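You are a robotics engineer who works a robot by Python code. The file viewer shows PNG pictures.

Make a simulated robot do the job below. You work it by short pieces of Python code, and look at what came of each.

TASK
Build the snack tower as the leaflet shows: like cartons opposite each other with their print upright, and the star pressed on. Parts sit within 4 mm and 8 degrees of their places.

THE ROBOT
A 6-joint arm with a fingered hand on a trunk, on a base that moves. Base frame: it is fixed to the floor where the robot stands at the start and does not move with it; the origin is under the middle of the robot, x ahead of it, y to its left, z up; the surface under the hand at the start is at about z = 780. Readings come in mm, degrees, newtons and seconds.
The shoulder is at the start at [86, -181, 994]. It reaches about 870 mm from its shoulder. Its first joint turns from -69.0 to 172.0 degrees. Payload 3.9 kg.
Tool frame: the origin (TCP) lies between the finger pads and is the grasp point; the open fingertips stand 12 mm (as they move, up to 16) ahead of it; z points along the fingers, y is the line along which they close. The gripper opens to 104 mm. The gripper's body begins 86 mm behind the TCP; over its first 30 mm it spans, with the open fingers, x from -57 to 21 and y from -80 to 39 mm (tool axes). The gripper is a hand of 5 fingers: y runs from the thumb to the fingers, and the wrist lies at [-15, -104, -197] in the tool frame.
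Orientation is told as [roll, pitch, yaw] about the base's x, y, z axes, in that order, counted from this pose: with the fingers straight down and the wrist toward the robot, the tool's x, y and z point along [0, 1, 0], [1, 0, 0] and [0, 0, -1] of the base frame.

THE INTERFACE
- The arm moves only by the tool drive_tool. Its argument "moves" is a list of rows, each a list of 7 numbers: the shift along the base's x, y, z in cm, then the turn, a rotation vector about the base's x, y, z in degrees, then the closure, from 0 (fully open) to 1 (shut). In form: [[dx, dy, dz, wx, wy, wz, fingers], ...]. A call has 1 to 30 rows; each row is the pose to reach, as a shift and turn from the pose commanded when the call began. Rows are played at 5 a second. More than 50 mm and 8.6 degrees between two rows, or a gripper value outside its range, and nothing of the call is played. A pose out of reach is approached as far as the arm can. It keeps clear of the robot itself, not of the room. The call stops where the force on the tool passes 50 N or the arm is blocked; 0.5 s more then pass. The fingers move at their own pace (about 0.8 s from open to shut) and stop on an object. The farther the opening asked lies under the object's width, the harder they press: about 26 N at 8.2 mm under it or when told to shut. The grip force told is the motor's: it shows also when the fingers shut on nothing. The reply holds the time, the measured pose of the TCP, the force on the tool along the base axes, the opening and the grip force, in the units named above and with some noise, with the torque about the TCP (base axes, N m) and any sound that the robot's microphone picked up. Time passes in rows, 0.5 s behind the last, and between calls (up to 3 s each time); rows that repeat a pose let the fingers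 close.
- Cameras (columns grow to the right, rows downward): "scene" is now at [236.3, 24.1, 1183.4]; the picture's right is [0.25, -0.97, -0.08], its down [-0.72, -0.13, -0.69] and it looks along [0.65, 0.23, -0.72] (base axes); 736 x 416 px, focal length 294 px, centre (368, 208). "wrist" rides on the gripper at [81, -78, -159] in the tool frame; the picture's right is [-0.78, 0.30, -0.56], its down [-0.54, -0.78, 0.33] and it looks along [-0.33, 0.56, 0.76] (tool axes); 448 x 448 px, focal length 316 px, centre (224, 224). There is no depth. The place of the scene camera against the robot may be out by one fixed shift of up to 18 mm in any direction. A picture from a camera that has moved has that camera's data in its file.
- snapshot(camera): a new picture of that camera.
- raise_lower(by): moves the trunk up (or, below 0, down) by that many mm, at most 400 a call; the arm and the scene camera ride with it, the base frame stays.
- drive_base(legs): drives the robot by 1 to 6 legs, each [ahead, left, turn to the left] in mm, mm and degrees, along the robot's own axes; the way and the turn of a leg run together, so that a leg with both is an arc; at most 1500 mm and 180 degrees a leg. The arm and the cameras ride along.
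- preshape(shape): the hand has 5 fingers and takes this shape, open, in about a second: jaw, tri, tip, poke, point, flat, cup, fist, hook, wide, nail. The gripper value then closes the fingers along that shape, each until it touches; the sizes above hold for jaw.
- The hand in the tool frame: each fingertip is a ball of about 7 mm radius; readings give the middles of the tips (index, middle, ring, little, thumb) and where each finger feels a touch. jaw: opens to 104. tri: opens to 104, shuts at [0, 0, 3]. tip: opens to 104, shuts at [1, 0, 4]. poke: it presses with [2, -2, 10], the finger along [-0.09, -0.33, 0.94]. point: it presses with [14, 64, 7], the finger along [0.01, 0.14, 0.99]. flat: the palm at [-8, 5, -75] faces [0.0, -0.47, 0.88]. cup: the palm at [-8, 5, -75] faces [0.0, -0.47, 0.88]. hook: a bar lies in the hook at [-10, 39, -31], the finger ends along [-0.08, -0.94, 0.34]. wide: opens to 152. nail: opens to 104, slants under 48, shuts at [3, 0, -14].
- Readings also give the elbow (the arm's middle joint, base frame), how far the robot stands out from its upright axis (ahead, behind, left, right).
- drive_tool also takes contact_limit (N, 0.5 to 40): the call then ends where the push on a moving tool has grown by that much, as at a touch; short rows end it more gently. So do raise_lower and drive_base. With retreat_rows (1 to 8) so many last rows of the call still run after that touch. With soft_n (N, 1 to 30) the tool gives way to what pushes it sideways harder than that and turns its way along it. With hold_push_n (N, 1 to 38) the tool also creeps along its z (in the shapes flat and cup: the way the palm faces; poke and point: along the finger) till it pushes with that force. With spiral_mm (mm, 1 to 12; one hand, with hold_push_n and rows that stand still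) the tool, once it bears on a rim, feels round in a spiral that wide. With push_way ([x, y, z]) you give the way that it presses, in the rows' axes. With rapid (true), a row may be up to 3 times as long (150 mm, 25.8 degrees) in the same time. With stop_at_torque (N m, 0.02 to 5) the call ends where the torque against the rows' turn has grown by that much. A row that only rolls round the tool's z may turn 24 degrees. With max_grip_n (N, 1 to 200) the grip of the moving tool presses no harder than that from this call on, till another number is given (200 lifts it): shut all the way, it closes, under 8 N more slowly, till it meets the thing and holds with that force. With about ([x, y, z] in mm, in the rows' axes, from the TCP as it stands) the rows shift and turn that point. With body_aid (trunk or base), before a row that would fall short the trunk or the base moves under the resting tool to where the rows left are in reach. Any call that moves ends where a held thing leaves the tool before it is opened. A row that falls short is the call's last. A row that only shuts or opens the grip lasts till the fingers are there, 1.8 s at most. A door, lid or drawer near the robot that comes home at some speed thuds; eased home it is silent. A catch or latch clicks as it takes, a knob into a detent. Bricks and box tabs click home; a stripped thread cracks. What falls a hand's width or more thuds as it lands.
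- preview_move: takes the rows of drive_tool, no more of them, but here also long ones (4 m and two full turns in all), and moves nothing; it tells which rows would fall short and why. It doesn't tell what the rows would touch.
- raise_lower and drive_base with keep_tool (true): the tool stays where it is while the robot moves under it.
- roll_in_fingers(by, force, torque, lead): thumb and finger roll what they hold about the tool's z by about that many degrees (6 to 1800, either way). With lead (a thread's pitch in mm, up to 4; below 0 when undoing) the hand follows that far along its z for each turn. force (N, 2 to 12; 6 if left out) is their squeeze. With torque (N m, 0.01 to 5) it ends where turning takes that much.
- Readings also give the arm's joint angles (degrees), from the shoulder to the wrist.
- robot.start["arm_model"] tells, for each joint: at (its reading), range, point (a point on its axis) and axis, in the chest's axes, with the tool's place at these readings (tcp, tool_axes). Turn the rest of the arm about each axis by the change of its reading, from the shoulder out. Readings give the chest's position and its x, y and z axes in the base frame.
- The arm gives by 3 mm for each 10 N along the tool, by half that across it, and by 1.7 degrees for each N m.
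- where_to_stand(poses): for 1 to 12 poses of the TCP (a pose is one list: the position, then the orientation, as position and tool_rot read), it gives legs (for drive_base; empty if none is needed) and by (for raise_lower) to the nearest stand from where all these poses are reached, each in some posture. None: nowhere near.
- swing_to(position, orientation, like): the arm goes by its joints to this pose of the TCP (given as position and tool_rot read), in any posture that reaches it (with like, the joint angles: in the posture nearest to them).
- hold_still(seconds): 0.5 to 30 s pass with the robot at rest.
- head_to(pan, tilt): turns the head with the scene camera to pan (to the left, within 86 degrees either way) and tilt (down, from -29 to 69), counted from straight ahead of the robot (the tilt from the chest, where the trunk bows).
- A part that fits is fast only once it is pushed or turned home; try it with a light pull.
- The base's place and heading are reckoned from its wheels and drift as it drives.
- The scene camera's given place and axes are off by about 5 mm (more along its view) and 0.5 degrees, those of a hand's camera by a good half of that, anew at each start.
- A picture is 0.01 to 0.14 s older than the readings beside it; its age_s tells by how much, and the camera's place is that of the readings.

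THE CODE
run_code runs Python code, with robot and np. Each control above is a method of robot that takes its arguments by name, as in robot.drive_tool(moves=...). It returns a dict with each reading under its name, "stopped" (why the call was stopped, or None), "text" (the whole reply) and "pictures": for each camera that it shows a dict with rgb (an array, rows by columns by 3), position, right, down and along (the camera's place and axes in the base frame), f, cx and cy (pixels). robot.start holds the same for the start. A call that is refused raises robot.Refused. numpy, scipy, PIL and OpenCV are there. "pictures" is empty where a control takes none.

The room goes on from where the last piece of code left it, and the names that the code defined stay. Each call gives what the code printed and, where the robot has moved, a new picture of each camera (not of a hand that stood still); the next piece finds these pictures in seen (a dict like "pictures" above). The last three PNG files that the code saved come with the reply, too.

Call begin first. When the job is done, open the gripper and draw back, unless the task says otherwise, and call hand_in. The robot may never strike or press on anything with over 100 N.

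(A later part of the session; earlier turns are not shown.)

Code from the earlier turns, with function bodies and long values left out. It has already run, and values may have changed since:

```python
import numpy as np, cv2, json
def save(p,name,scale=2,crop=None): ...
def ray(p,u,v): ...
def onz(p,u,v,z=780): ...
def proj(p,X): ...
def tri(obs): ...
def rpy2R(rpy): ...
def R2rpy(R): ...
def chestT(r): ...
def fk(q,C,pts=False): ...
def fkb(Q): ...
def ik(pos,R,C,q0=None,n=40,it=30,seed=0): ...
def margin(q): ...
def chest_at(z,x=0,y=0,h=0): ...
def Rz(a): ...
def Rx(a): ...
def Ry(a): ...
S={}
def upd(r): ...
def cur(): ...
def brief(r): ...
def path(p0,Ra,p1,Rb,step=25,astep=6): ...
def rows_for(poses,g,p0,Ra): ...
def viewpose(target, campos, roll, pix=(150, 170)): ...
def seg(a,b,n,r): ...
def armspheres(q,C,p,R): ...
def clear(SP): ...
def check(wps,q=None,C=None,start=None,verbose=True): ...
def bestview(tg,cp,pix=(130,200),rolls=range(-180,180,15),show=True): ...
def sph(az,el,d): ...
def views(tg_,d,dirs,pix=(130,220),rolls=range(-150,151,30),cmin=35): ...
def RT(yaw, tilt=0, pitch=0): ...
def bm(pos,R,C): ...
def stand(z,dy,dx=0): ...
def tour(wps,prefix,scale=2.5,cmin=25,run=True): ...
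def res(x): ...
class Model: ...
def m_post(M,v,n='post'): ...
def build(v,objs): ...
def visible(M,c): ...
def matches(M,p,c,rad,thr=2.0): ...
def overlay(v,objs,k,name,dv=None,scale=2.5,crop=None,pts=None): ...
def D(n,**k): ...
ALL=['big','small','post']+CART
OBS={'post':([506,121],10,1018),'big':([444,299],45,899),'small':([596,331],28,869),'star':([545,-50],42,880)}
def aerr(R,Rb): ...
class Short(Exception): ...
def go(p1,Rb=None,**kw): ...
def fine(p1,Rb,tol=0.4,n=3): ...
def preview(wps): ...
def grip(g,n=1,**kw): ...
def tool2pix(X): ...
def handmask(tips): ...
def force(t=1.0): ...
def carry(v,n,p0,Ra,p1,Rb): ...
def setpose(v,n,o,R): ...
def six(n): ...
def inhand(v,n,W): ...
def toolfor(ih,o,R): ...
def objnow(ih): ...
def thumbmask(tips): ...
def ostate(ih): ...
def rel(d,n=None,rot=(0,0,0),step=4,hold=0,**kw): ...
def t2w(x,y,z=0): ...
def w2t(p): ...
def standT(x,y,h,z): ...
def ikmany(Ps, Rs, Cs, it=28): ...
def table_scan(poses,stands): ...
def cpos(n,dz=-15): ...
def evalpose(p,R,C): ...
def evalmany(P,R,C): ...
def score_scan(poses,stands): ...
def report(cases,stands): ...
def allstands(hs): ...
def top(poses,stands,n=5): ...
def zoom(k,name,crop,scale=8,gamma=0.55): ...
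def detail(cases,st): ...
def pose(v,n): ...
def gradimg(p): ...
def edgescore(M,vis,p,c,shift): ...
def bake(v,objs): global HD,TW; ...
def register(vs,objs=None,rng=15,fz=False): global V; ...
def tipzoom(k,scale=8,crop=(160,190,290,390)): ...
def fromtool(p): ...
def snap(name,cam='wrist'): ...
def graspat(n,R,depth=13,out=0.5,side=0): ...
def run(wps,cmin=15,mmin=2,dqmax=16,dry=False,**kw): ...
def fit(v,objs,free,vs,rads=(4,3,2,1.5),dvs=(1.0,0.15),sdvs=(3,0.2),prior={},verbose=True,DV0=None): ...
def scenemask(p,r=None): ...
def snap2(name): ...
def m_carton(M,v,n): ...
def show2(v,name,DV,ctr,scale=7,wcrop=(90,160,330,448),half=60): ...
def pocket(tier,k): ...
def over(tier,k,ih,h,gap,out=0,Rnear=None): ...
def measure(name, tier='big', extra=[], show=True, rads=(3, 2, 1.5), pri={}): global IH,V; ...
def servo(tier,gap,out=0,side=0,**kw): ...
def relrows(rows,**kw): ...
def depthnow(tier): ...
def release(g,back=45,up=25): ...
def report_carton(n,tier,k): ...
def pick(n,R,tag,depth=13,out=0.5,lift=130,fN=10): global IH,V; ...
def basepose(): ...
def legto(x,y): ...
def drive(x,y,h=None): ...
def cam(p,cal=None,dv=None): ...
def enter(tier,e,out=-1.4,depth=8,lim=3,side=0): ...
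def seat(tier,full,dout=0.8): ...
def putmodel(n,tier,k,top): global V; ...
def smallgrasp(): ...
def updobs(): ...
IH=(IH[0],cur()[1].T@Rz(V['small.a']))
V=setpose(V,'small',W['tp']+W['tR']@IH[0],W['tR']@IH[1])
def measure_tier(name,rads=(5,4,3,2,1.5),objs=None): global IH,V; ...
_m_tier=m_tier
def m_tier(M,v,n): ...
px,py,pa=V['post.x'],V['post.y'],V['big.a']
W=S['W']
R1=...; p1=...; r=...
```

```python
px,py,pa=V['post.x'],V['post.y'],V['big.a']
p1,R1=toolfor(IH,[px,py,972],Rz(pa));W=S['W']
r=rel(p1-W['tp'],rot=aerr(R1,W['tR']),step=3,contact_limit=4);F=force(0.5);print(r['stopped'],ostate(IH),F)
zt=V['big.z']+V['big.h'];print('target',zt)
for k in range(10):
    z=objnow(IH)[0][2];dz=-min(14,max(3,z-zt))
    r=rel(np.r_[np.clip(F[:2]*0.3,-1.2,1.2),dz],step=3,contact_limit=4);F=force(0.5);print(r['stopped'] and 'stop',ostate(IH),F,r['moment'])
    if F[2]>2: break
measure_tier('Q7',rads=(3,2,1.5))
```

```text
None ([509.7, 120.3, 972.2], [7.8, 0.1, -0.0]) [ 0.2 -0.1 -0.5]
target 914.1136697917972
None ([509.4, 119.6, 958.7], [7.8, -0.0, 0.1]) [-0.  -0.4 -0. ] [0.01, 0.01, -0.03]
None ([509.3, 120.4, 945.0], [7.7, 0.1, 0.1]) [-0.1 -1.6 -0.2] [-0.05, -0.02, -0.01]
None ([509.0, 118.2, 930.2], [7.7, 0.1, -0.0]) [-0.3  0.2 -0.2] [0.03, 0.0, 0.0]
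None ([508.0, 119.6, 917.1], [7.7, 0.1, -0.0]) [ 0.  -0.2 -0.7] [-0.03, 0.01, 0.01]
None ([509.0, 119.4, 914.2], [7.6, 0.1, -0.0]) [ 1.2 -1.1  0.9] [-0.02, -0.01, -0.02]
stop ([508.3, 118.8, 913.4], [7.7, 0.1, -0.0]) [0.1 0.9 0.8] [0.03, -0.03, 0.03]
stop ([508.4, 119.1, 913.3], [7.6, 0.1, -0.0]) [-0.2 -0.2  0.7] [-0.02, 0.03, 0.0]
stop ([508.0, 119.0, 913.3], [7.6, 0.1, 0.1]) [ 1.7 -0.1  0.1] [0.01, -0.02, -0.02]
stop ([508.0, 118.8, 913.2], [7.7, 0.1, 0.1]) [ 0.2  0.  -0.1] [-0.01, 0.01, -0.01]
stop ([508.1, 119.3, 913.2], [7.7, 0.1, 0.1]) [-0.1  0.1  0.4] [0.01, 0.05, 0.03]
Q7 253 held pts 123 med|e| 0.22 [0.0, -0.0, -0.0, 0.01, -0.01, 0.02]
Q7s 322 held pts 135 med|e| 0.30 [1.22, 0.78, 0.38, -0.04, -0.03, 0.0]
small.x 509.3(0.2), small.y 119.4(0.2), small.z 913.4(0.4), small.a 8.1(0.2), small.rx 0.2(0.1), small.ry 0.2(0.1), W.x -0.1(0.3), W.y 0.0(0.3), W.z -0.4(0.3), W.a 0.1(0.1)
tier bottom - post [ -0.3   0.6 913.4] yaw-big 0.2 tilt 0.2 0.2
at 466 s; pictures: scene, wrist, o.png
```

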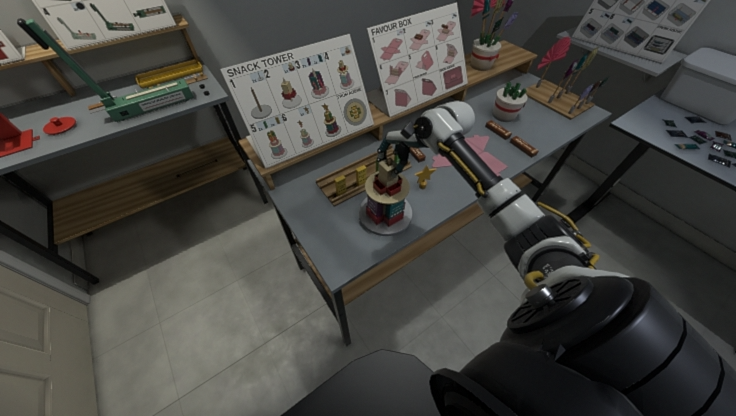

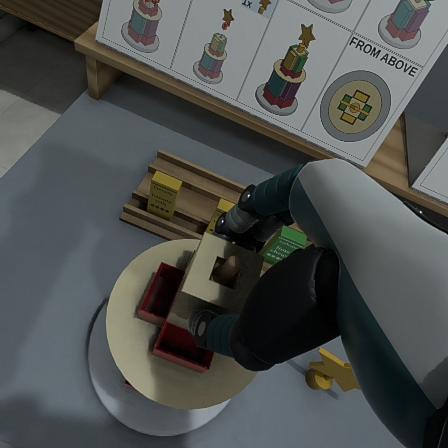

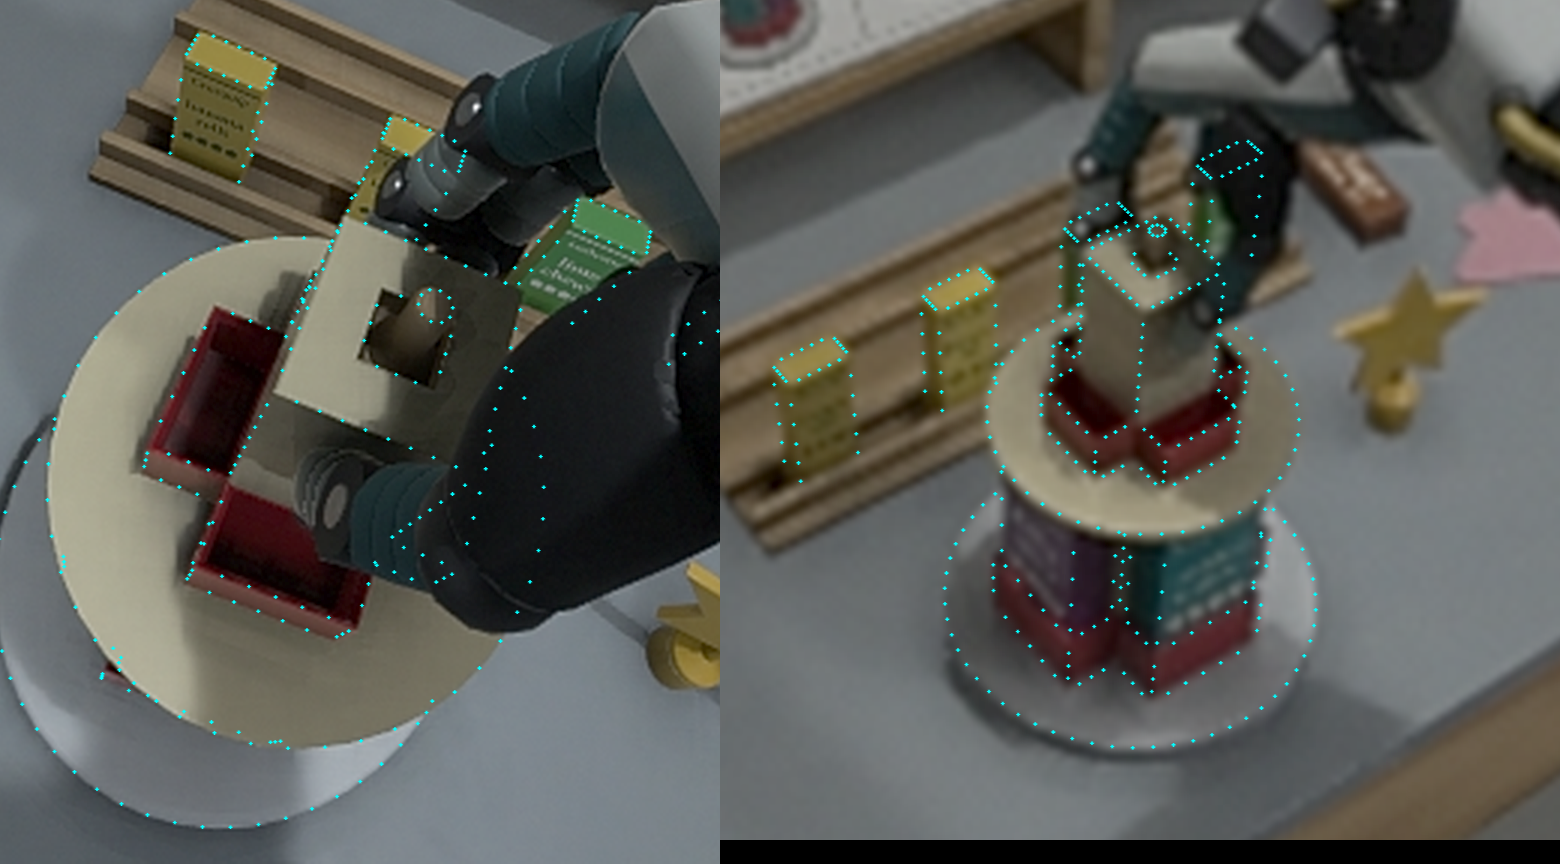

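```python
release(0.4,back=45,up=30)
W=snap('Q8');DV=register(['Q8'],rng=0,fz=True)
V,_,DV=fit(V,ALL,['small.x','small.y','small.z','small.a'],['Q8'],rads=(3,2,1.5),dvs=(0.3,0.05))
V.update(D('small',rx=0,ry=0))
print(V['small.z']-V['big.z']-V['big.h'],V['small.x']-V['post.x'],V['small.y']-V['post.y'],V['small.a']-V['big.a'])
overlay(V,ALL,'Q8','w.png',DV['Q8'],scale=2)
def updobs():
    OBS['post']=([V['post.x'],V['post.y']],10,1018);OBS['big']=([V['big.x'],V['big.y']],64,918);OBS['small']=([V['small.x'],V['small.y']],22,1002)
updobs()
cases={}
for n in ['y1','y2','g1','g2']:
    for lab,R in [('B20',RT(-90,20)),('A20',RT(90,-20)),('C15',RT(90,15))]:
        cases[n+lab]=[(cpos(n,-8),R),(cpos(n,90),R)]
for lab,xy,R in [('leftA',(0,28),RT(0,-20)),('left0',(0,28),RT(0,0)),('rightB',(0,-28),RT(0,20)),('frontA',(-28,0),RT(90,-20)),('frontB',(-28,0),RT(-90,20)),('backB',(28,0),RT(90,15))]:
    cases[lab]=[(t2w(*xy,988),R),(t2w(*xy,1070),R)]
report(cases,[(-470,-200,55),(-470,-65,47),(-470,-65,30),(-470,100,25),(-470,200,15),(-500,370,0),(-480,480,0),(-450,560,0),(-330,560,-10),(-180,610,-25)])
```

```text
grip None gap 63.3 gf 0.1 F [0.6, 0.3, -1.0] tips [[8.6, 39.0, 4.3], [-8.7, 38.3, 4.1], [-24.9, -6.4, -55.6], [-35.7, -7.8, -61.2], [-0.1, -39.0, 2.8]] []
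go: None p [ 513.6  103.  1055.5] err [-0.1 -1.  -1. ] rot [18.8 -0.2  7.5] aerr [ 0.  -0.  -0.1] F [-0.6, 0.3, -0.3] gap 63.3 0.0 q [ 18.  53.   0.  93.  66. -71.  10.]
coarse (-1, 0, 0)
Q8 262 held pts 0 med|e| 0.19 [0.0, -0.0, -0.0, -0.01, -0.08, 0.05]
W.x -0.6(0.7), W.y 0.6(0.8), W.a 0.0(0.1), W.z -0.0(0.7)
Q8 261 held pts 0 med|e| 0.18 [-0.2, 0.03, -0.1, -0.0, -0.06, 0.02]
small.x 508.6(0.2), small.y 120.1(0.2), small.z 913.4(0.5), small.a 8.5(0.3)
-0.3449334561370705 -0.44189991521756156 0.6671688163692409 0.5397334632170585
               -200,55    -65,47    -65,30    100,25    200,15     370,0     480,0     560,0   560,-10   610,-25
       y1B20   -4@1210    6@1346    4@1280    4@1346    5@1210   15@1210   24@1280   31@1280   17@1280   14@1280
       y1A20   10@1346   17@1070    1@1346   -3@1346   -5@1346  -10@1210  -13@1140  -10@1070    4@1280    0@1280
       y1C15   22@1280   23@1346    0@1210   -2@1280  -14@1210  -99@1000  -99@1000  -99@1000  -99@1000  -33@1140
       y2B20    0@1346    0@1346    5@1346    8@1346   11@1280   17@1210   17@1280   17@1280   17@1346   17@1210
       y2A20   28@1346   28@1346   20@1280   28@1346   22@1280   -3@1070  -99@1000  -99@1000  -14@1140  -16@1140
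       y2C15   26@1346   25@1346    9@1280    3@1280  -14@1140  -99@1000  -99@1000  -99@1000  -99@1000  -99@1000
       g1B20  -14@1346  -18@1346  -15@1346  -17@1346  -14@1346   -4@1280   -2@1210    0@1210    2@1346    2@1346
       g1A20   36@1346   29@1346   31@1280   44@1346   32@1346  -99@1000  -99@1000  -99@1000  -99@1000  -99@1000
       g1C15   35@1140   34@1210    7@1280    2@1280  -15@1140  -99@1000  -99@1000  -99@1000  -99@1000  -99@1000
       g2B20   -3@1346    0@1346    8@1346    4@1280   -1@1210  -18@1210  -23@1000  -23@1000  -20@1210   -6@1280
       g2A20  -99@1000  -99@1000   40@1346   51@1280   26@1280  -99@1000  -99@1000  -99@1000  -99@1000  -99@1000
       g2C15   43@1280   35@1280    7@1280   -5@1210  -99@1000  -99@1000  -99@1000  -99@1000  -99@1000  -99@1000
       leftA   -4@1280   -7@1210  -17@1070   -9@1210   -1@1346   16@1346   29@1346   35@1346  -99@1000  -99@1000
       left0   -5@1280    0@1346  -15@1140    4@1346    7@1346   21@1346   37@1346   41@1346  -99@1000  -99@1000
      rightB    9@1346  -99@1000   -1@1346  -99@1000  -99@1000   42@1346   47@1346   38@1280   49@1346   31@1346
      frontA    7@1346  -99@1000    2@1346  -99@1000  -99@1000   23@1346   19@1346   12@1346   20@1346    1@1346
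      frontB  -16@1346  -12@1346  -16@1070  -11@1210   -3@1346    8@1346   14@1000   25@1346  -99@1000  -99@1000
       backB   27@1346   27@1346    1@1346   11@1346   -1@1346  -11@1210  -99@1000  -99@1000  -33@1140  -35@1210
at 472 s; pictures: scene, wrist, w.png
```

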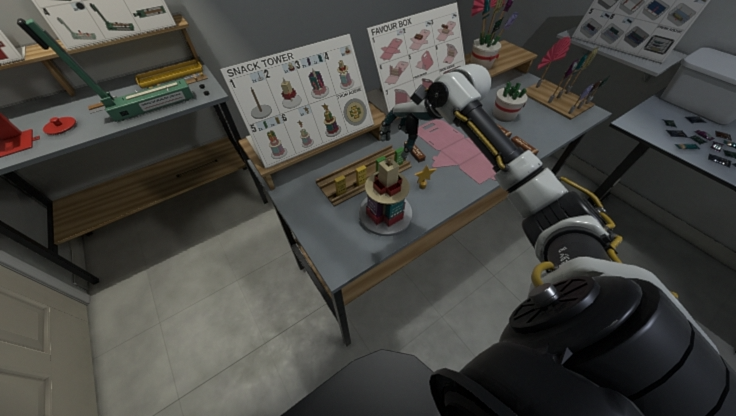

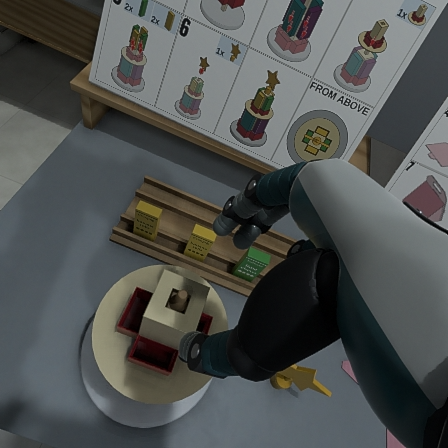

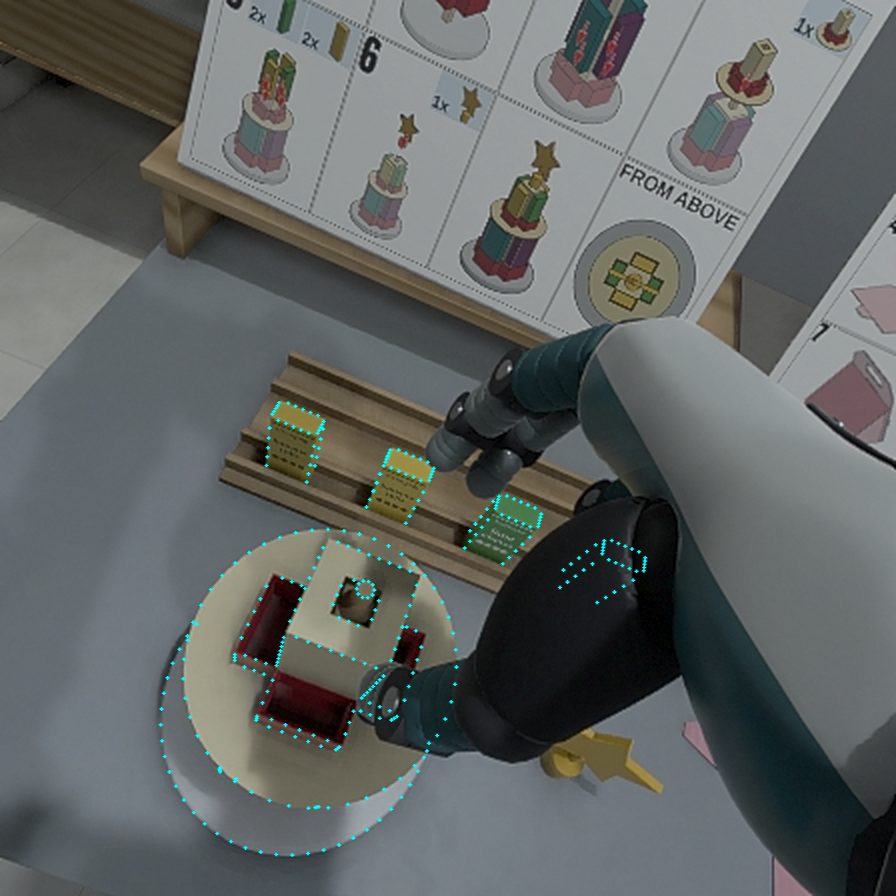

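```python
H=seg([10,25,-90],[3,42,-40],4,11)+seg([3,42,-40],[0,28,3],4,9)
for x,tip in zip([-8,-28,-46],[[-9,-3,-50],[-25,-7,-57],[-36,-8,-63]]):
    H+=seg([x,25,-90],[x,38,-50],4,11)+seg([x,38,-50],[(x+tip[0])/2,15,-36],3,10)+seg([(x+tip[0])/2,15,-36],tip,3,9)
H+=seg([0,-60,-105],[0,-52,-50],4,19)+seg([0,-52,-50],[0,-29,3],4,10)
for x in [0,-36]: H+=seg([x,15,-100],[x-2,-65,-150],5,24)
H+=seg([-15,-65,-150],[-15,-104,-197],3,42)+[np.array([81,-78,-159,30.]),np.array([45,-85,-165,22.])]
HAND=np.array(H)
def handclear(p,R):
    c=clear(np.c_[HAND[:,:3]@R.T+p,HAND[:,3]]);return min(c['big'],c['small'],c['post'])
for n in ['y1','y2','g1','g2']:
    print(n,'B',[int(handclear(cpos(n,-8),RT(-90,t))) for t in(0,5,10,15,20)],'A/C',[int(handclear(cpos(n,-8),RT(90,t))) for t in(-20,-15,-10,0,10,15)])
cases={}
for n,lab,R in [('y1','B5',RT(-90,5)),('y1','B10',RT(-90,10)),('y2','C5',RT(90,5)),('y2','C15',RT(90,15)),('y2','A10',RT(90,-10)),('g1','A15',RT(90,-15)),('g1','C10',RT(90,10)),('g2','A15',RT(90,-15)),('g2','C10',RT(90,10))]:
    cases[n+lab]=[(cpos(n,-8),R),(cpos(n,90),R)]
for lab,xy,R in [('leftA15',(0,28),RT(0,-15)),('right10',(0,-28),RT(0,10)),('frontA10',(-28,0),RT(90,-10)),('frontB10',(-28,0),RT(-90,10)),('frontB5',(-28,0),RT(-90,5)),('back10',(28,0),RT(90,10))]:
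    cases[lab]=[(t2w(*xy,988),R),(t2w(*xy,1070),R)]
report(cases,[(-470,-200,55),(-470,-65,47),(-470,-65,38),(-470,100,25),(-500,370,0),(-480,480,0),(-450,560,0),(-450,620,0),(-400,600,0)])
```

```text
y1 B [29, 26, 22, 17, 12] A/C [-30, -26, -14, 14, 45, 61]
y2 B [29, 24, 17, 11, 3] A/C [31, 34, 38, 53, 72, 71]
g1 B [58, 48, 36, 23, 8] A/C [48, 54, 60, 70, 78, 79]
g2 B [89, 75, 60, 46, 32] A/C [98, 102, 105, 110, 116, 118]
               -200,55    -65,47    -65,38    100,25     370,0     480,0     560,0     620,0     600,0
        y1B5  -17@1140   -7@1280   -1@1280    8@1346   14@1210   17@1210   18@1210   17@1210   22@1280
       y1B10   -6@1210    2@1346    0@1280   10@1346   15@1210   18@1210   22@1280   26@1210   24@1280
        y2C5   34@1346   34@1346   23@1346   16@1346  -99@1000  -99@1000  -99@1000  -99@1000  -99@1000
       y2C15   26@1346   25@1346   16@1346    3@1280  -99@1000  -99@1000  -99@1000  -99@1000  -99@1000
       y2A10   36@1280   37@1346   29@1346   29@1346  -16@1070  -99@1000  -99@1000  -99@1000  -99@1000
       g1A15   38@1346   37@1346   40@1346   39@1346  -99@1000  -99@1000  -99@1000  -99@1000  -99@1000
       g1C10   43@1140   43@1210   22@1346    6@1280  -99@1000  -99@1000  -99@1000  -99@1000  -99@1000
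       g2A15  -99@1000  -99@1000   43@1346   45@1210  -99@1000  -99@1000  -99@1000  -99@1000  -99@1000
       g2C10   47@1346   39@1346   25@1140    0@1210  -99@1000  -99@1000  -99@1000  -99@1000  -99@1000
     leftA15   -4@1280   -6@1346   -8@1140   -8@1346   18@1346   31@1346   37@1346   45@1346  -99@1000
     right10    4@1346    0@1346    4@1346    1@1346   36@1346   46@1346   46@1280   32@1280   42@1346
    frontA10    9@1346  -99@1000    4@1346  -99@1000    8@1346    4@1346   -1@1346  -99@1000   -1@1346
    frontB10  -24@1346  -22@1346  -13@1346   -8@1346    2@1346    4@1000   12@1346   21@1346  -99@1000
     frontB5  -28@1346  -27@1346  -18@1346  -13@1346    0@1346    2@1346    9@1000   16@1346  -99@1000
      back10   27@1346   23@1346   16@1346   16@1346  -13@1280  -99@1000  -99@1000  -99@1000  -99@1000
at 472 s; pictures: none, as the robot has not moved
```

```python
run([(t2w(50,-40,1130),RT(0,15))])
S['g']=0.0
r=upd(robot.preshape(shape='tip'));grip(0.57,3)
drive(-455,620)
robot.head_to(pan=-42,tilt=50)
W=snap('S0');DV=register(['S0'],rng=12)
run([(t2w(130,120,1080),RT(-45,10)),(t2w(144,85,1010),RT(-90,10))])
r=upd(robot.raise_lower(by=-125,keep_tool=True));print(brief(r),r['chest position'])
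RB=RT(-90,10)
wps=[(cpos('y1',90),RB),(cpos('y1',30),RB),(cpos('y1',-7),RB)]
run(wps,dry=True)
run(wps[:1]);W=snap('S1');run(wps[1:2],step=12);W=snap('S2')
DV=register(['S1','S2'],rng=4)
V,_,DV=fit(V,ALL,['y1.x','y1.y','y1.z'],['S1','S2'],rads=(3,2,1.5),dvs=(0.5,0.05),prior={'y1.z':1})
overlay(V,ALL,'S2','w.png',DV['S2'])
```

```text
[ 564.   87. 1130.] [15.  0.  8.] q [ 42.  44.   0.  79.  55. -87.   1.] marg 28 dq 6 arm post 162 hand post 45
at [ 563.9   87.1 1131.9] [14.9 -0.1  8.1] [ 41.  44.   0.  81.  56. -87.   3.] gap 63.3
grip None gap 43.5 gf 0.0 F [0.7, -0.9, -0.3] tips [[-0.1, 28.6, 4.2], [-8.8, -4.4, -47.6], [-24.9, -6.4, -55.6], [-36.5, -8.0, -61.7], [-0.8, -29.7, 3.2]] []
None (array([-452.5,  618.7]), np.float64(0.5234859198094384)) [607.0, 321.0, 284.0, 575.0] [588.3, 287.8, 1131.3]
coarse (np.float64(792.8653977646366), np.float64(0.0), np.float64(-1.5))
S0 112 held pts 0 med|e| 0.26 [-0.16, 0.21, 0.38, 0.03, -0.04, 0.02]
W.x 0.1(1.1), W.y -1.1(1.1), W.a -0.2(0.1)
   [ 621.  255. 1080.] [ 10.   0. -37.] q [ 40.  31.   0.  75.  11. -81.  38.] marg 30 dq 6 arm post 198 hand post 142
   [ 640.  223. 1010.] [ 10.   0. -82.] q [ 53.  20.   0.  38. -22. -75.  82.] marg 34 dq 8 arm post 171 hand small 83
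at [ 641.2  221.  1008.9] [ 10.    0.1 -81.8] [ 52.  20.   0.  40. -22. -76.  82.] gap 44.0
{'stopped': None, 'position': [640.7, 222.2, 1011.0], 'tool_rot': [10.1, 0.1, -81.8], 'contact_force': [-0.2, 0.4, 0.0], 'moment': [0.01, 0.04, 0.01], 'finger_gap': 44.0, 'grip_force': 0.0, 'joint angles': [59.4, 22.9, 0.0, 55.6, -20.2, -93.5, 71.5]} [-44.9, 662.6, 1222.1]
   [641. 213. 958.] [ 10.   0. -82.] q [ 56.  23.   0.  51. -19. -86.  75.] marg 24 dq 3 arm small 133 hand small 65
   [641. 213. 898.] [ 10.   0. -82.] q [ 53.  22.   0.  45. -19. -79.  79.] marg 31 dq 3 arm small 108 hand big 29
   [641. 213. 861.] [ 10.   0. -82.] q [ 52.  22.   0.  40. -21. -73.  82.] marg 38 dq 3 arm big 92 hand big 22
   [641. 213. 958.] [ 10.   0. -82.] q [ 56.  23.   0.  51. -19. -86.  75.] marg 24 dq 3 arm small 133 hand small 65
at [640.7 211.9 955.2] [ 10.    0.1 -82.2] [ 55.  23.   0.  52. -19. -88.  75.] gap 44.0
   [641. 213. 898.] [ 10.   0. -82.] q [ 53.  22.   0.  45. -20. -79.  79.] marg 31 dq 4 arm small 108 hand big 29
at [641.3 214.2 898.2] [ 10.1  -0.3 -81.7] [ 52.  22.   0.  48. -20. -80.  79.] gap 44.0
coarse (np.float64(2043.6542317079804), np.float64(0.5), np.float64(2.0))
S1 168 held pts 0 med|e| 0.24 [0.2, 0.33, 0.26, -0.05, -0.01, -0.06]
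S2 128 held pts 0 med|e| 0.36 [-0.27, -0.26, -0.11, -0.07, -0.02, 0.01]
W.x 0.5(0.6), W.y 2.1(0.6), W.a 0.0(0.1)
S1 168 held pts 0 med|e| 0.26 [0.21, 0.54, 0.16, -0.03, -0.0, -0.03]
S2 127 held pts 0 med|e| 0.36 [-0.31, 0.04, -0.15, -0.02, -0.01, 0.0]
y1.x 641.5(0.2), y1.y 215.4(0.4), y1.z 867.0(0.8)
at 491 s; pictures: scene, wrist, w.png
```

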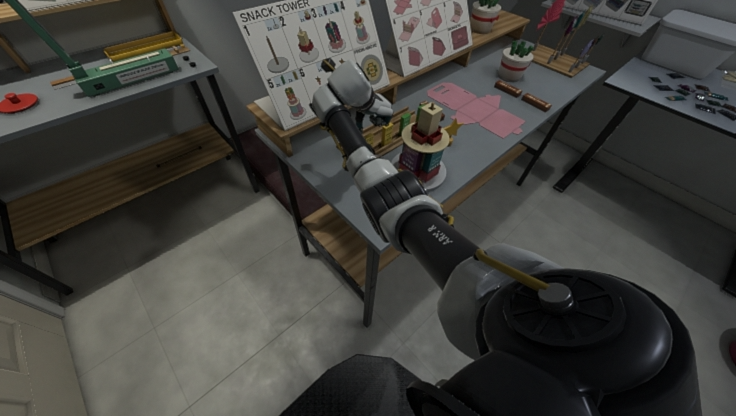

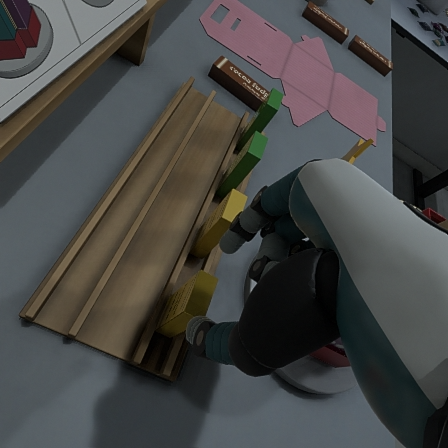

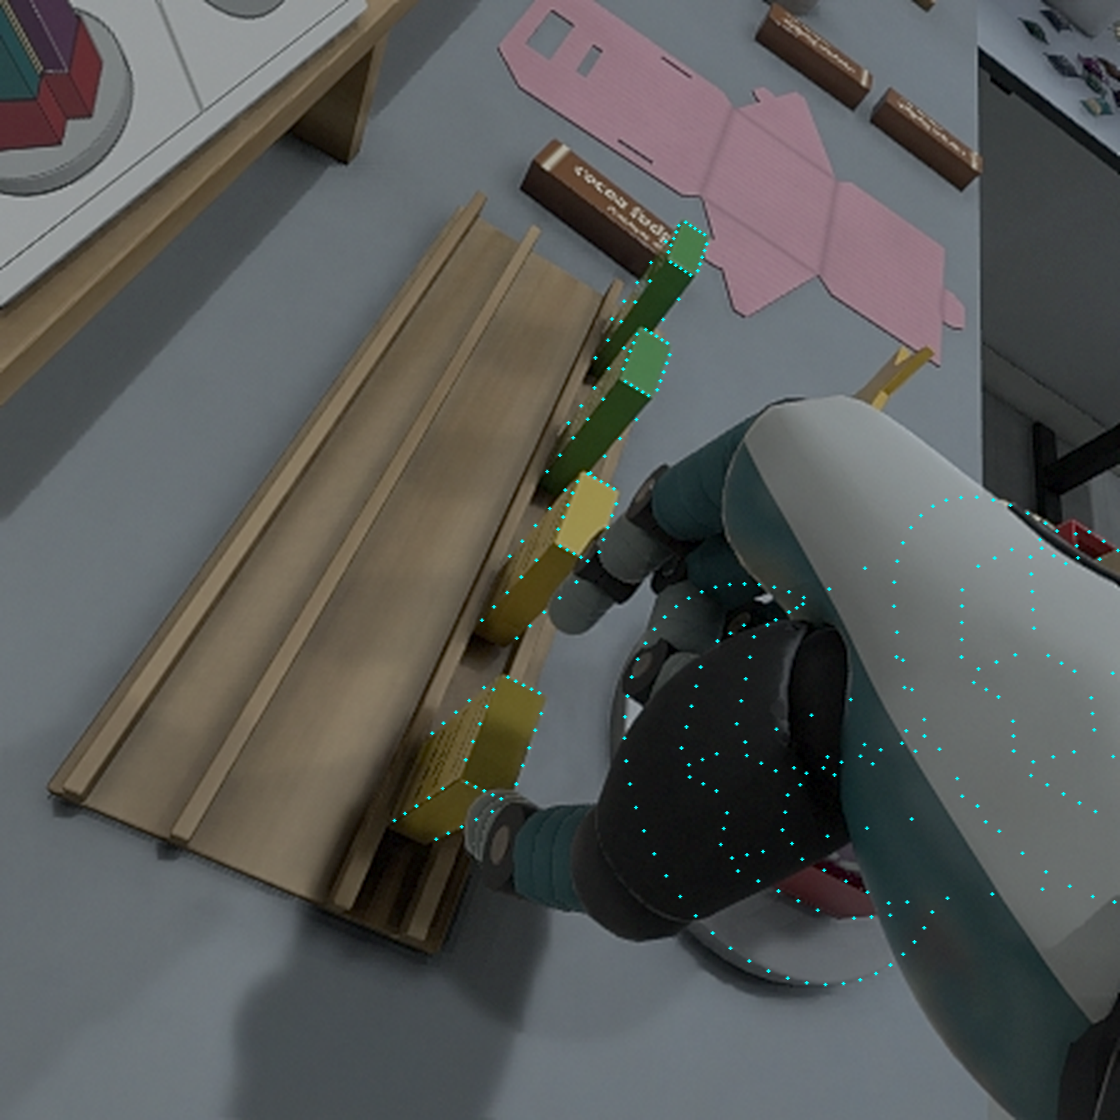

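```python
V['SC.h']=78;V['SC.t']=14.8;V['SC.w']=31.8
def pick(n,R,tag,depth=10,out=1.2,lift=110,fN=9):
    global V,IH
    pg=graspat(n,R,depth,out)
    for tgt,st in((pg+[0,0,18],8),(pg,5)):
        r=go(tgt,R,step=st,contact_limit=3,quiet=True)
        if r['stopped']: raise Short()
    S['held']=n
    for it in range(4):
        W=snap(tag+'a')
        v,_,DV=fit(V,[n],[n+'.x',n+'.y',n+'.z'],[tag+'a'],rads=(3,2,1.5),dvs=None,prior={n+'.z':1},verbose=False)
        Vs=V;V=v;d=graspat(n,R,depth,out)-W['tp'];V=Vs;dc=pose(v,n)[1].T@d;print('wanted shift',d,dc)
        if np.abs(d).max()>4.5: S['held']=None;overlay(v,ALL,tag+'a','w0.png',scale=3,crop=(60,120,350,448));raise Short('large shift')
        if abs(dc[0])<0.7 and abs(dc[1])<1.5 and abs(dc[2])<2: break
        if it<3: rel(d,n=1,hold=1)
    r=grip(1.0,4,max_grip_n=fN)
    W=snap(tag+'b');W['mask']=thumbmask(W['tips'])
    v,_,DV=fit(v,[n],six(n),[tag+'b'],rads=(3,2,1.5),dvs=None,prior={n+'.ry':0.7,n+'.rx':0.5,n+'.z':1})
    IH=inhand(v,n,W)
    p,Rr=cur();r=go(p+[0,0,25],Rr,step=5,contact_limit=5,quiet=True);print(force(0.5))
    if r['stopped']: raise Short()
    r=go(p+[0,0,lift],Rr,step=15,quiet=True);print(force(0.5))
    W=snap(tag+'c');W['mask']=thumbmask(W['tips'])
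    v=setpose(V,n,W['tp']+W['tR']@IH[0],W['tR']@IH[1])
    v,_,DV=fit(v,[n],six(n),[tag+'c'],rads=(3,2,1.5),dvs=None,prior={n+'.ry':1.5,n+'.rx':0.5,n+'.z':1})
    IH=inhand(v,n,W);V=v;tips=np.array(W['tips'])[[0,4]]
    print('in hand',IH[0],ostate(IH),'tips in carton frame',(tips-IH[0])@IH[1])
    overlay(v,ALL,tag+'c','w1.png',scale=4,crop=(90,180,300,400))
pick('y1',RT(-90,10),'S3')
```

```text
wanted shift [ 0.   1.  -1.6] [ 0.2  1.  -1.6]
grip None gap 29.2 gf 8.7 F [0.4, -1.1, -0.5] tips [[-0.4, 20.2, 4.7], [-9.0, -4.0, -56.1], [-24.5, -6.8, -63.1], [-36.4, -7.0, -69.8], [-0.2, -22.2, 2.7]] ['touch: [[-0.4, 14.9, 4.6], -, -, -, [-0.1, -16.9, 3.0]]']
S3b 88 held pts 88 med|e| 0.21 [-0.0, 0.0, 0.0, 0.0, 0.0, -0.0]
y1.x 642.3(0.2), y1.y 214.3(0.4), y1.z 868.0(0.7), y1.a 7.1(0.4), y1.rx 0.4(0.2), y1.ry -0.4(0.2)
[ 0.3  0.1 -0.1]
[-0.4 -0.1  0.3]
S3c 91 held pts 91 med|e| 0.19 [0.0, -0.0, -0.0, -0.0, -0.0, 0.0]
y1.x 643.6(0.2), y1.y 215.3(0.4), y1.z 975.6(0.7), y1.a 6.8(0.4), y1.rx 0.4(0.2), y1.ry -0.1(0.2)
in hand [ 2.6 -0.9 -5.3] ([644.2, 215.7, 976.4], [6.8, 0.3, -0.1]) tips in carton frame [[ -0.9 -21.2 -10.2]
 [ -1.7  21.2  -8.6]]
at 501 s; pictures: scene, wrist, w1.png
```

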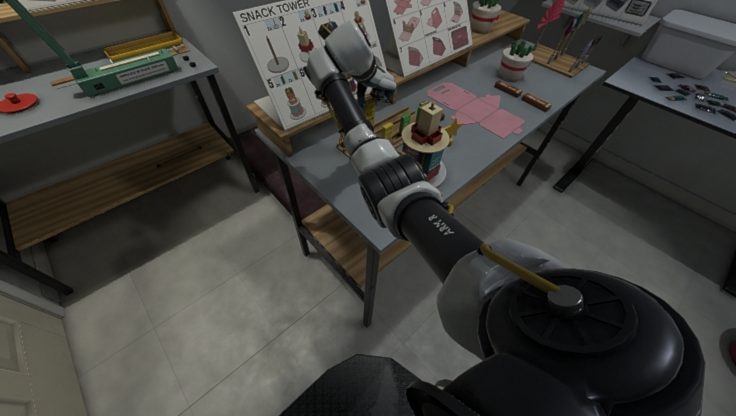

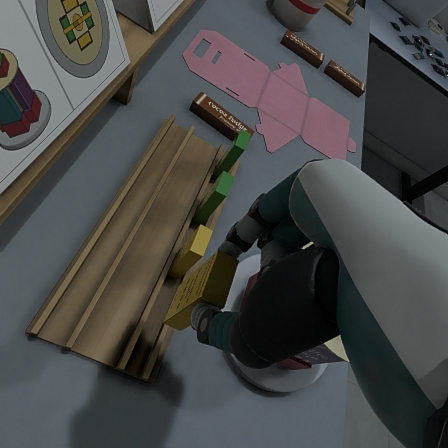

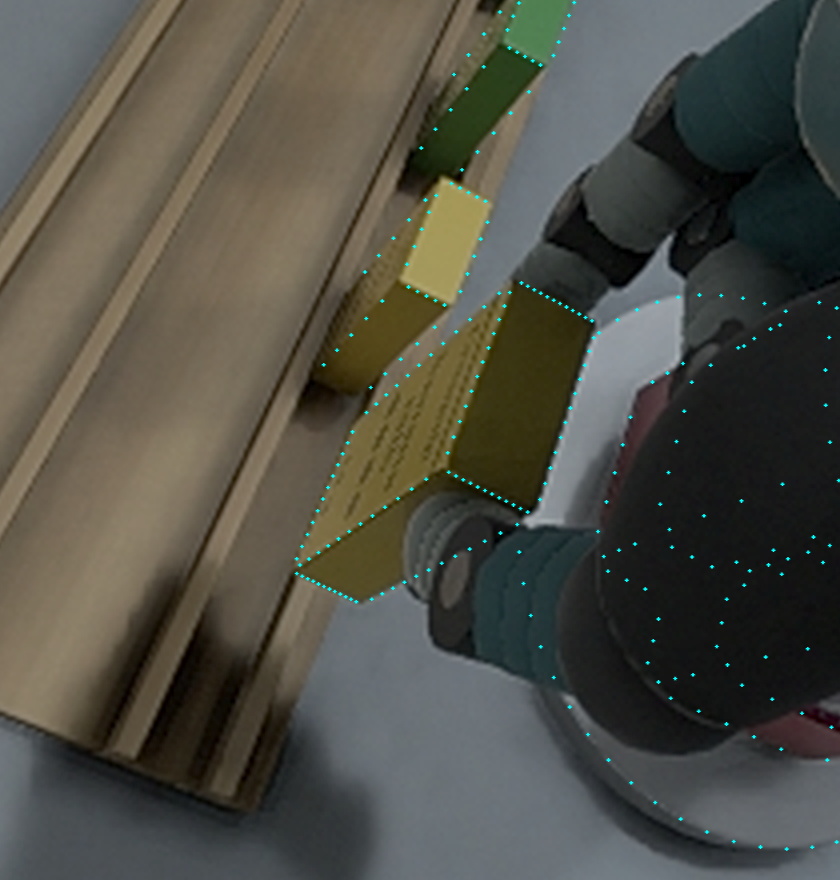

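```python
run([(t2w(144,110,1030),RT(-90,10))])
r=upd(robot.raise_lower(by=124,keep_tool=True));print(brief(r),r['chest position'])
run([(t2w(130,160,1100),RT(-40,10)),(t2w(110,230,1150),RT(25,10))])
robot.head_to(pan=-35,tilt=42)
W,sc=snap2('S4')
v=setpose(V,'y1',W['tp']+W['tR']@IH[0],W['tR']@IH[1])
v,_,DV=fit(v,ALL,six('y1')+['SC.h'],['S4','S4s'],rads=(3,2,1.5),prior={'y1.ry':2,'y1.rx':0.5,'y1.z':1.5},sdvs=(3,0.15))
show2(v,'S4',DV,pose(v,'y1')[0]-[0,0,40],half=45,scale=9)
u=proj(cam(sc),pose(v,'y1')[0]-[0,0,40])[0].astype(int);zoom('S4s','s.png',(u[0]-45,u[1]-40,u[0]+55,u[1]+70),9,0.7)
```

```text
[ 637.  250. 1030.] [ 10.   0. -82.] q [ 60.  20.   0.  58. -22. -97.  71.] marg 18 dq 3 arm small 161 hand small 75
at [ 634.9  248.  1028.9] [ 10.    0.  -81.8] [ 59.  20.   0.  60. -22. -98.  71.] gap 29.1
{'stopped': None, 'position': [635.0, 248.6, 1028.9], 'tool_rot': [9.9, 0.0, -81.8], 'contact_force': [0.2, 0.2, 1.6], 'moment': [-0.01, 0.0, 0.01], 'finger_gap': 29.1, 'grip_force': 8.9, 'joint angles': [49.3, 18.6, 0.0, 49.5, -22.3, -83.2, 80.5]} [-56.4, 659.7, 1346.6]
   [ 616.  297. 1100.] [ 10.   0. -32.] q [ 39.  28.   0.  82.  12. -87.  36.] marg 28 dq 6 arm post 201 hand small 110
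   [ 586.  364. 1150.] [10.  0. 33.] q [  49.   35.    0.   78.   56. -100.  -18.] marg 15 dq 5 arm post 234 hand post 183
at [ 587.9  363.4 1150.2] [ 9.9  0.  33. ] [  49.   35.    0.   79.   56. -100.  -17.] gap 29.1
S4 101 held pts 96 med|e| 0.21 [0.46, -0.41, -0.09, 0.07, 0.06, 0.0]
S4s 113 held pts 64 med|e| 0.20 [-0.09, 1.29, 0.07, -0.0, -0.03, 0.01]
y1.x 587.4(1.0), y1.y 364.6(0.7), y1.z 1155.5(0.9), y1.a 122.6(0.4), y1.rx 0.9(0.3), y1.ry -0.1(0.3), SC.h 76.8(1.1)
at 512 s; pictures: scene, wrist, o.png, s.png
```

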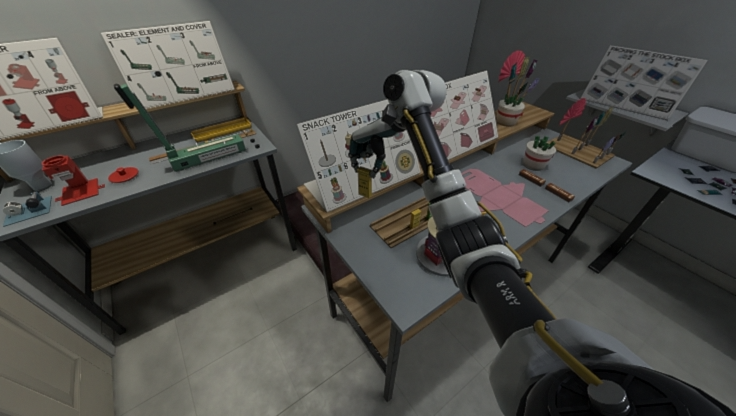

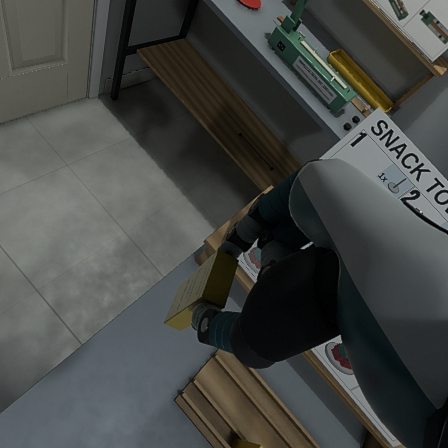

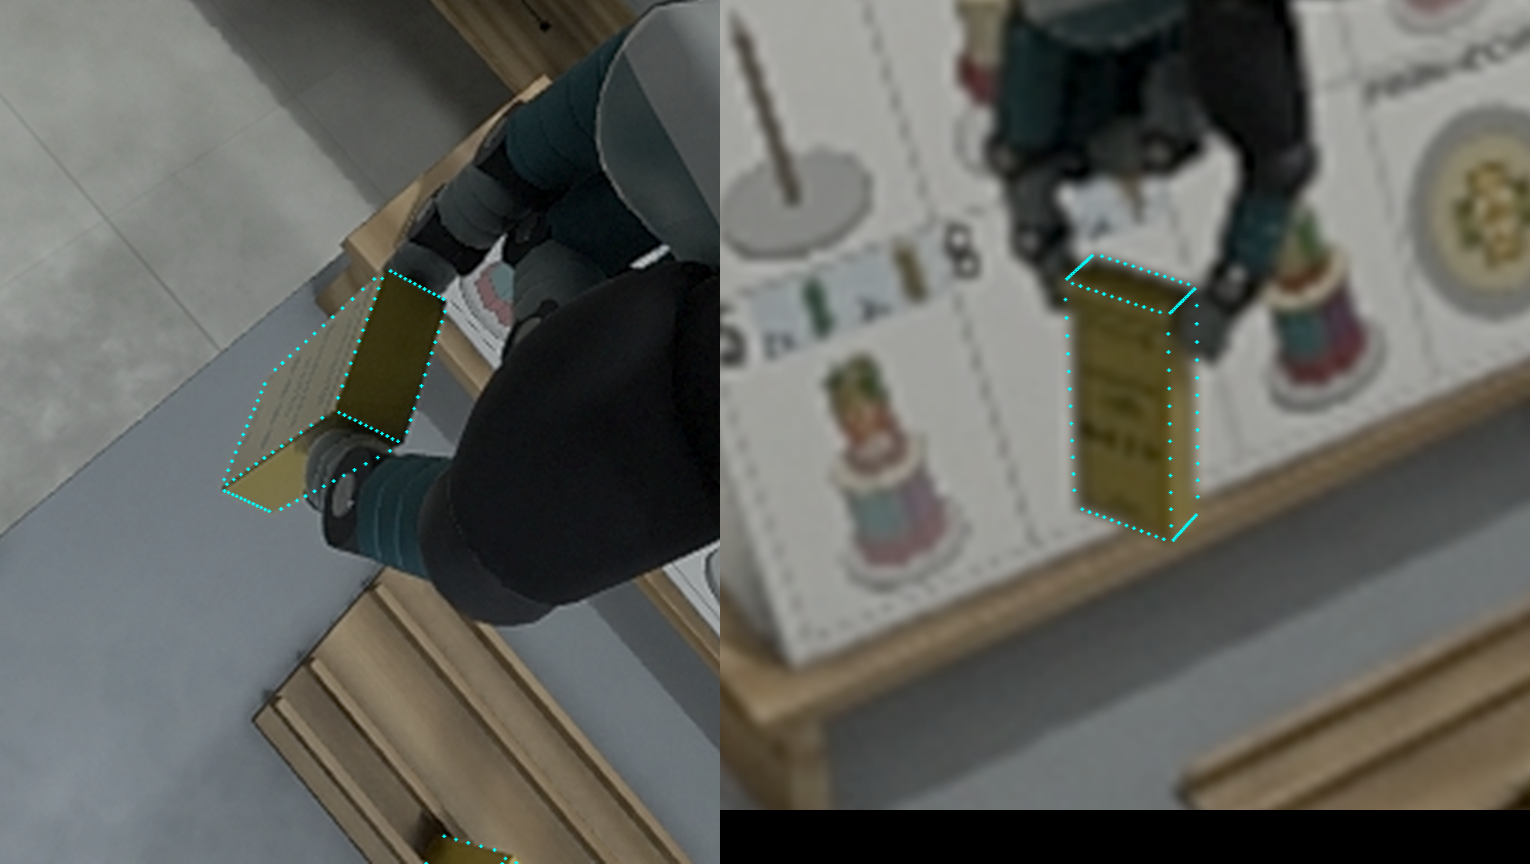

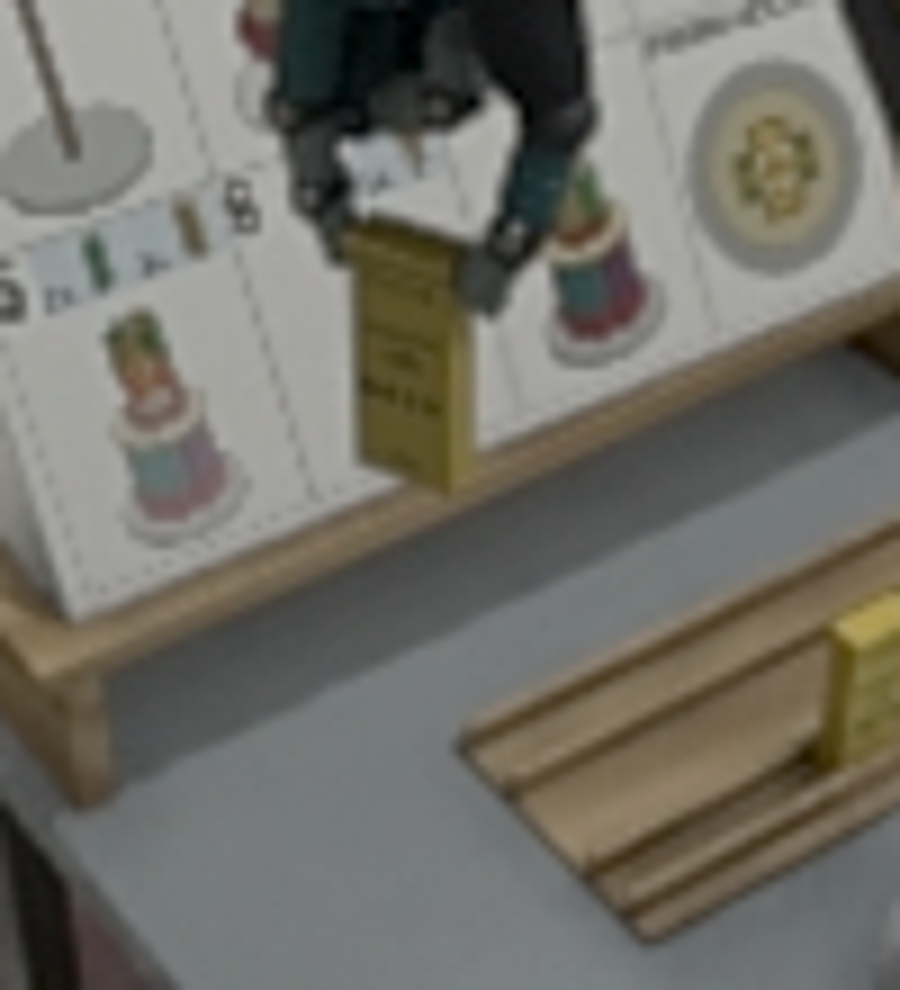

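```python
V['SC.h']=77.3
RB=RT(-90,10);S['k']=2
ph,Rh=over('small',2,IH,77.3,20,out=7,Rnear=RB)
wps=[(t2w(110,190,1120),RT(-45,10)),(t2w(70,140,1085),RB),(t2w(-45,75,1060),RB),(t2w(-48,0,1050),Rh),(ph,Rh)]
run(wps+[over('small',2,IH,77.3,-22,Rnear=RB)],dry=True,cmin=-5)
run(wps[:3]);robot.head_to(pan=-48,tilt=50)
W=snap('S5');V=setpose(V,'y1',W['tp']+W['tR']@IH[0],W['tR']@IH[1]);DV=register(['S5'],rng=4)
ph,Rh=over('small',2,IH,77.3,20,out=7,Rnear=RB)
run([(t2w(-48,0,1050),Rh),(ph,Rh)],step=12,cmin=10)
e=measure('S6','small')
```

```text
[ 592.  324. 1120.] [ 10.   0. -37.] q [ 38.  25.   0.  91.   6. -95.  42.] marg 18 dq 6 arm post 263 hand post 196
   [ 559.  269. 1085.] [ 10.   0. -82.] q [  38.   21.    0.   81.  -19. -104.   76.] marg 11 dq 4 arm post 241 hand small 127
   [ 455.  188. 1060.] [ 10.   0. -82.] q [   9.   48.    0.  105.   12. -105.   94.] marg 8 dq 7 arm post 194 hand post 58
   [ 462.  114. 1050.] [ 10.  -0. -81.] q [  5.  59.   0.  95.  21. -91.  94.] marg 14 dq 3 arm post 154 hand post 40
   [ 474.  115. 1032.] [ 10.  -0. -81.] q [ 10.  52.   0.  90.  15. -90.  90.] marg 25 dq 6 arm post 133 hand small 26
   [481. 116. 990.] [ 10.  -0. -81.] q [ 11.  46.   0.  84.   9. -85.  88.] marg 28 dq 3 arm post 96 hand small 8
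   [ 592.  324. 1120.] [ 10.   0. -37.] q [ 38.  25.   0.  91.   6. -95.  42.] marg 18 dq 6 arm post 263 hand post 196
   [ 559.  269. 1085.] [ 10.   0. -82.] q [  38.   21.    0.   81.  -19. -104.   76.] marg 11 dq 4 arm post 241 hand small 127
   [ 455.  188. 1060.] [ 10.   0. -82.] q [   9.   48.    0.  105.   12. -105.   94.] marg 8 dq 7 arm post 194 hand post 58
at [ 456.8  187.9 1057.1] [ 10.1   0.1 -81.8] [   9.   48.    0.  106.   12. -105.   94.] gap 29.1
coarse (np.float64(2508.439347067134), np.float64(-1.0), np.float64(-1.0))
S5 348 held pts 0 med|e| 0.23 [-0.18, 0.18, 0.34, 0.01, -0.02, 0.02]
W.x -0.6(0.8), W.y -0.8(0.8), W.a 0.0(0.1)
   [ 462.  113. 1050.] [ 10.  -0. -81.] q [  5.  58.   0.  95.  21. -91.  94.] marg 14 dq 4 arm post 154 hand post 39
   [ 473.  114. 1032.] [ 10.  -0. -81.] q [ 10.  52.   0.  90.  15. -90.  89.] marg 25 dq 6 arm post 133 hand small 26
at [ 474.1  113.2 1030.9] [ 10.2  -0.7 -80.8] [  9.  53.   0.  91.  15. -90.  91.] gap 29.1
S6 353 held pts 86 med|e| 0.22 [-0.0, 0.0, 0.0, 0.02, -0.0, 0.0]
S6s 336 held pts 43 med|e| 0.32 [-0.33, -0.52, -0.27, 0.0, 0.04, 0.06]
y1.x 476.3(0.2), y1.y 114.1(0.3), y1.z 1036.5(0.5), y1.a 8.9(0.4), y1.rx 0.4(0.2), y1.ry 0.0(0.2), W.x 0.0(0.2), W.y -0.3(0.2), W.z 1.7(0.2), W.a 0.0(0.1)
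bottom in pocket frame (out,side,up) [ 5.4  0.7 17.4] yaw,rx,ry [ 0.6 -0.4 -0. ]
at 525 s; pictures: scene, wrist, o.png
```

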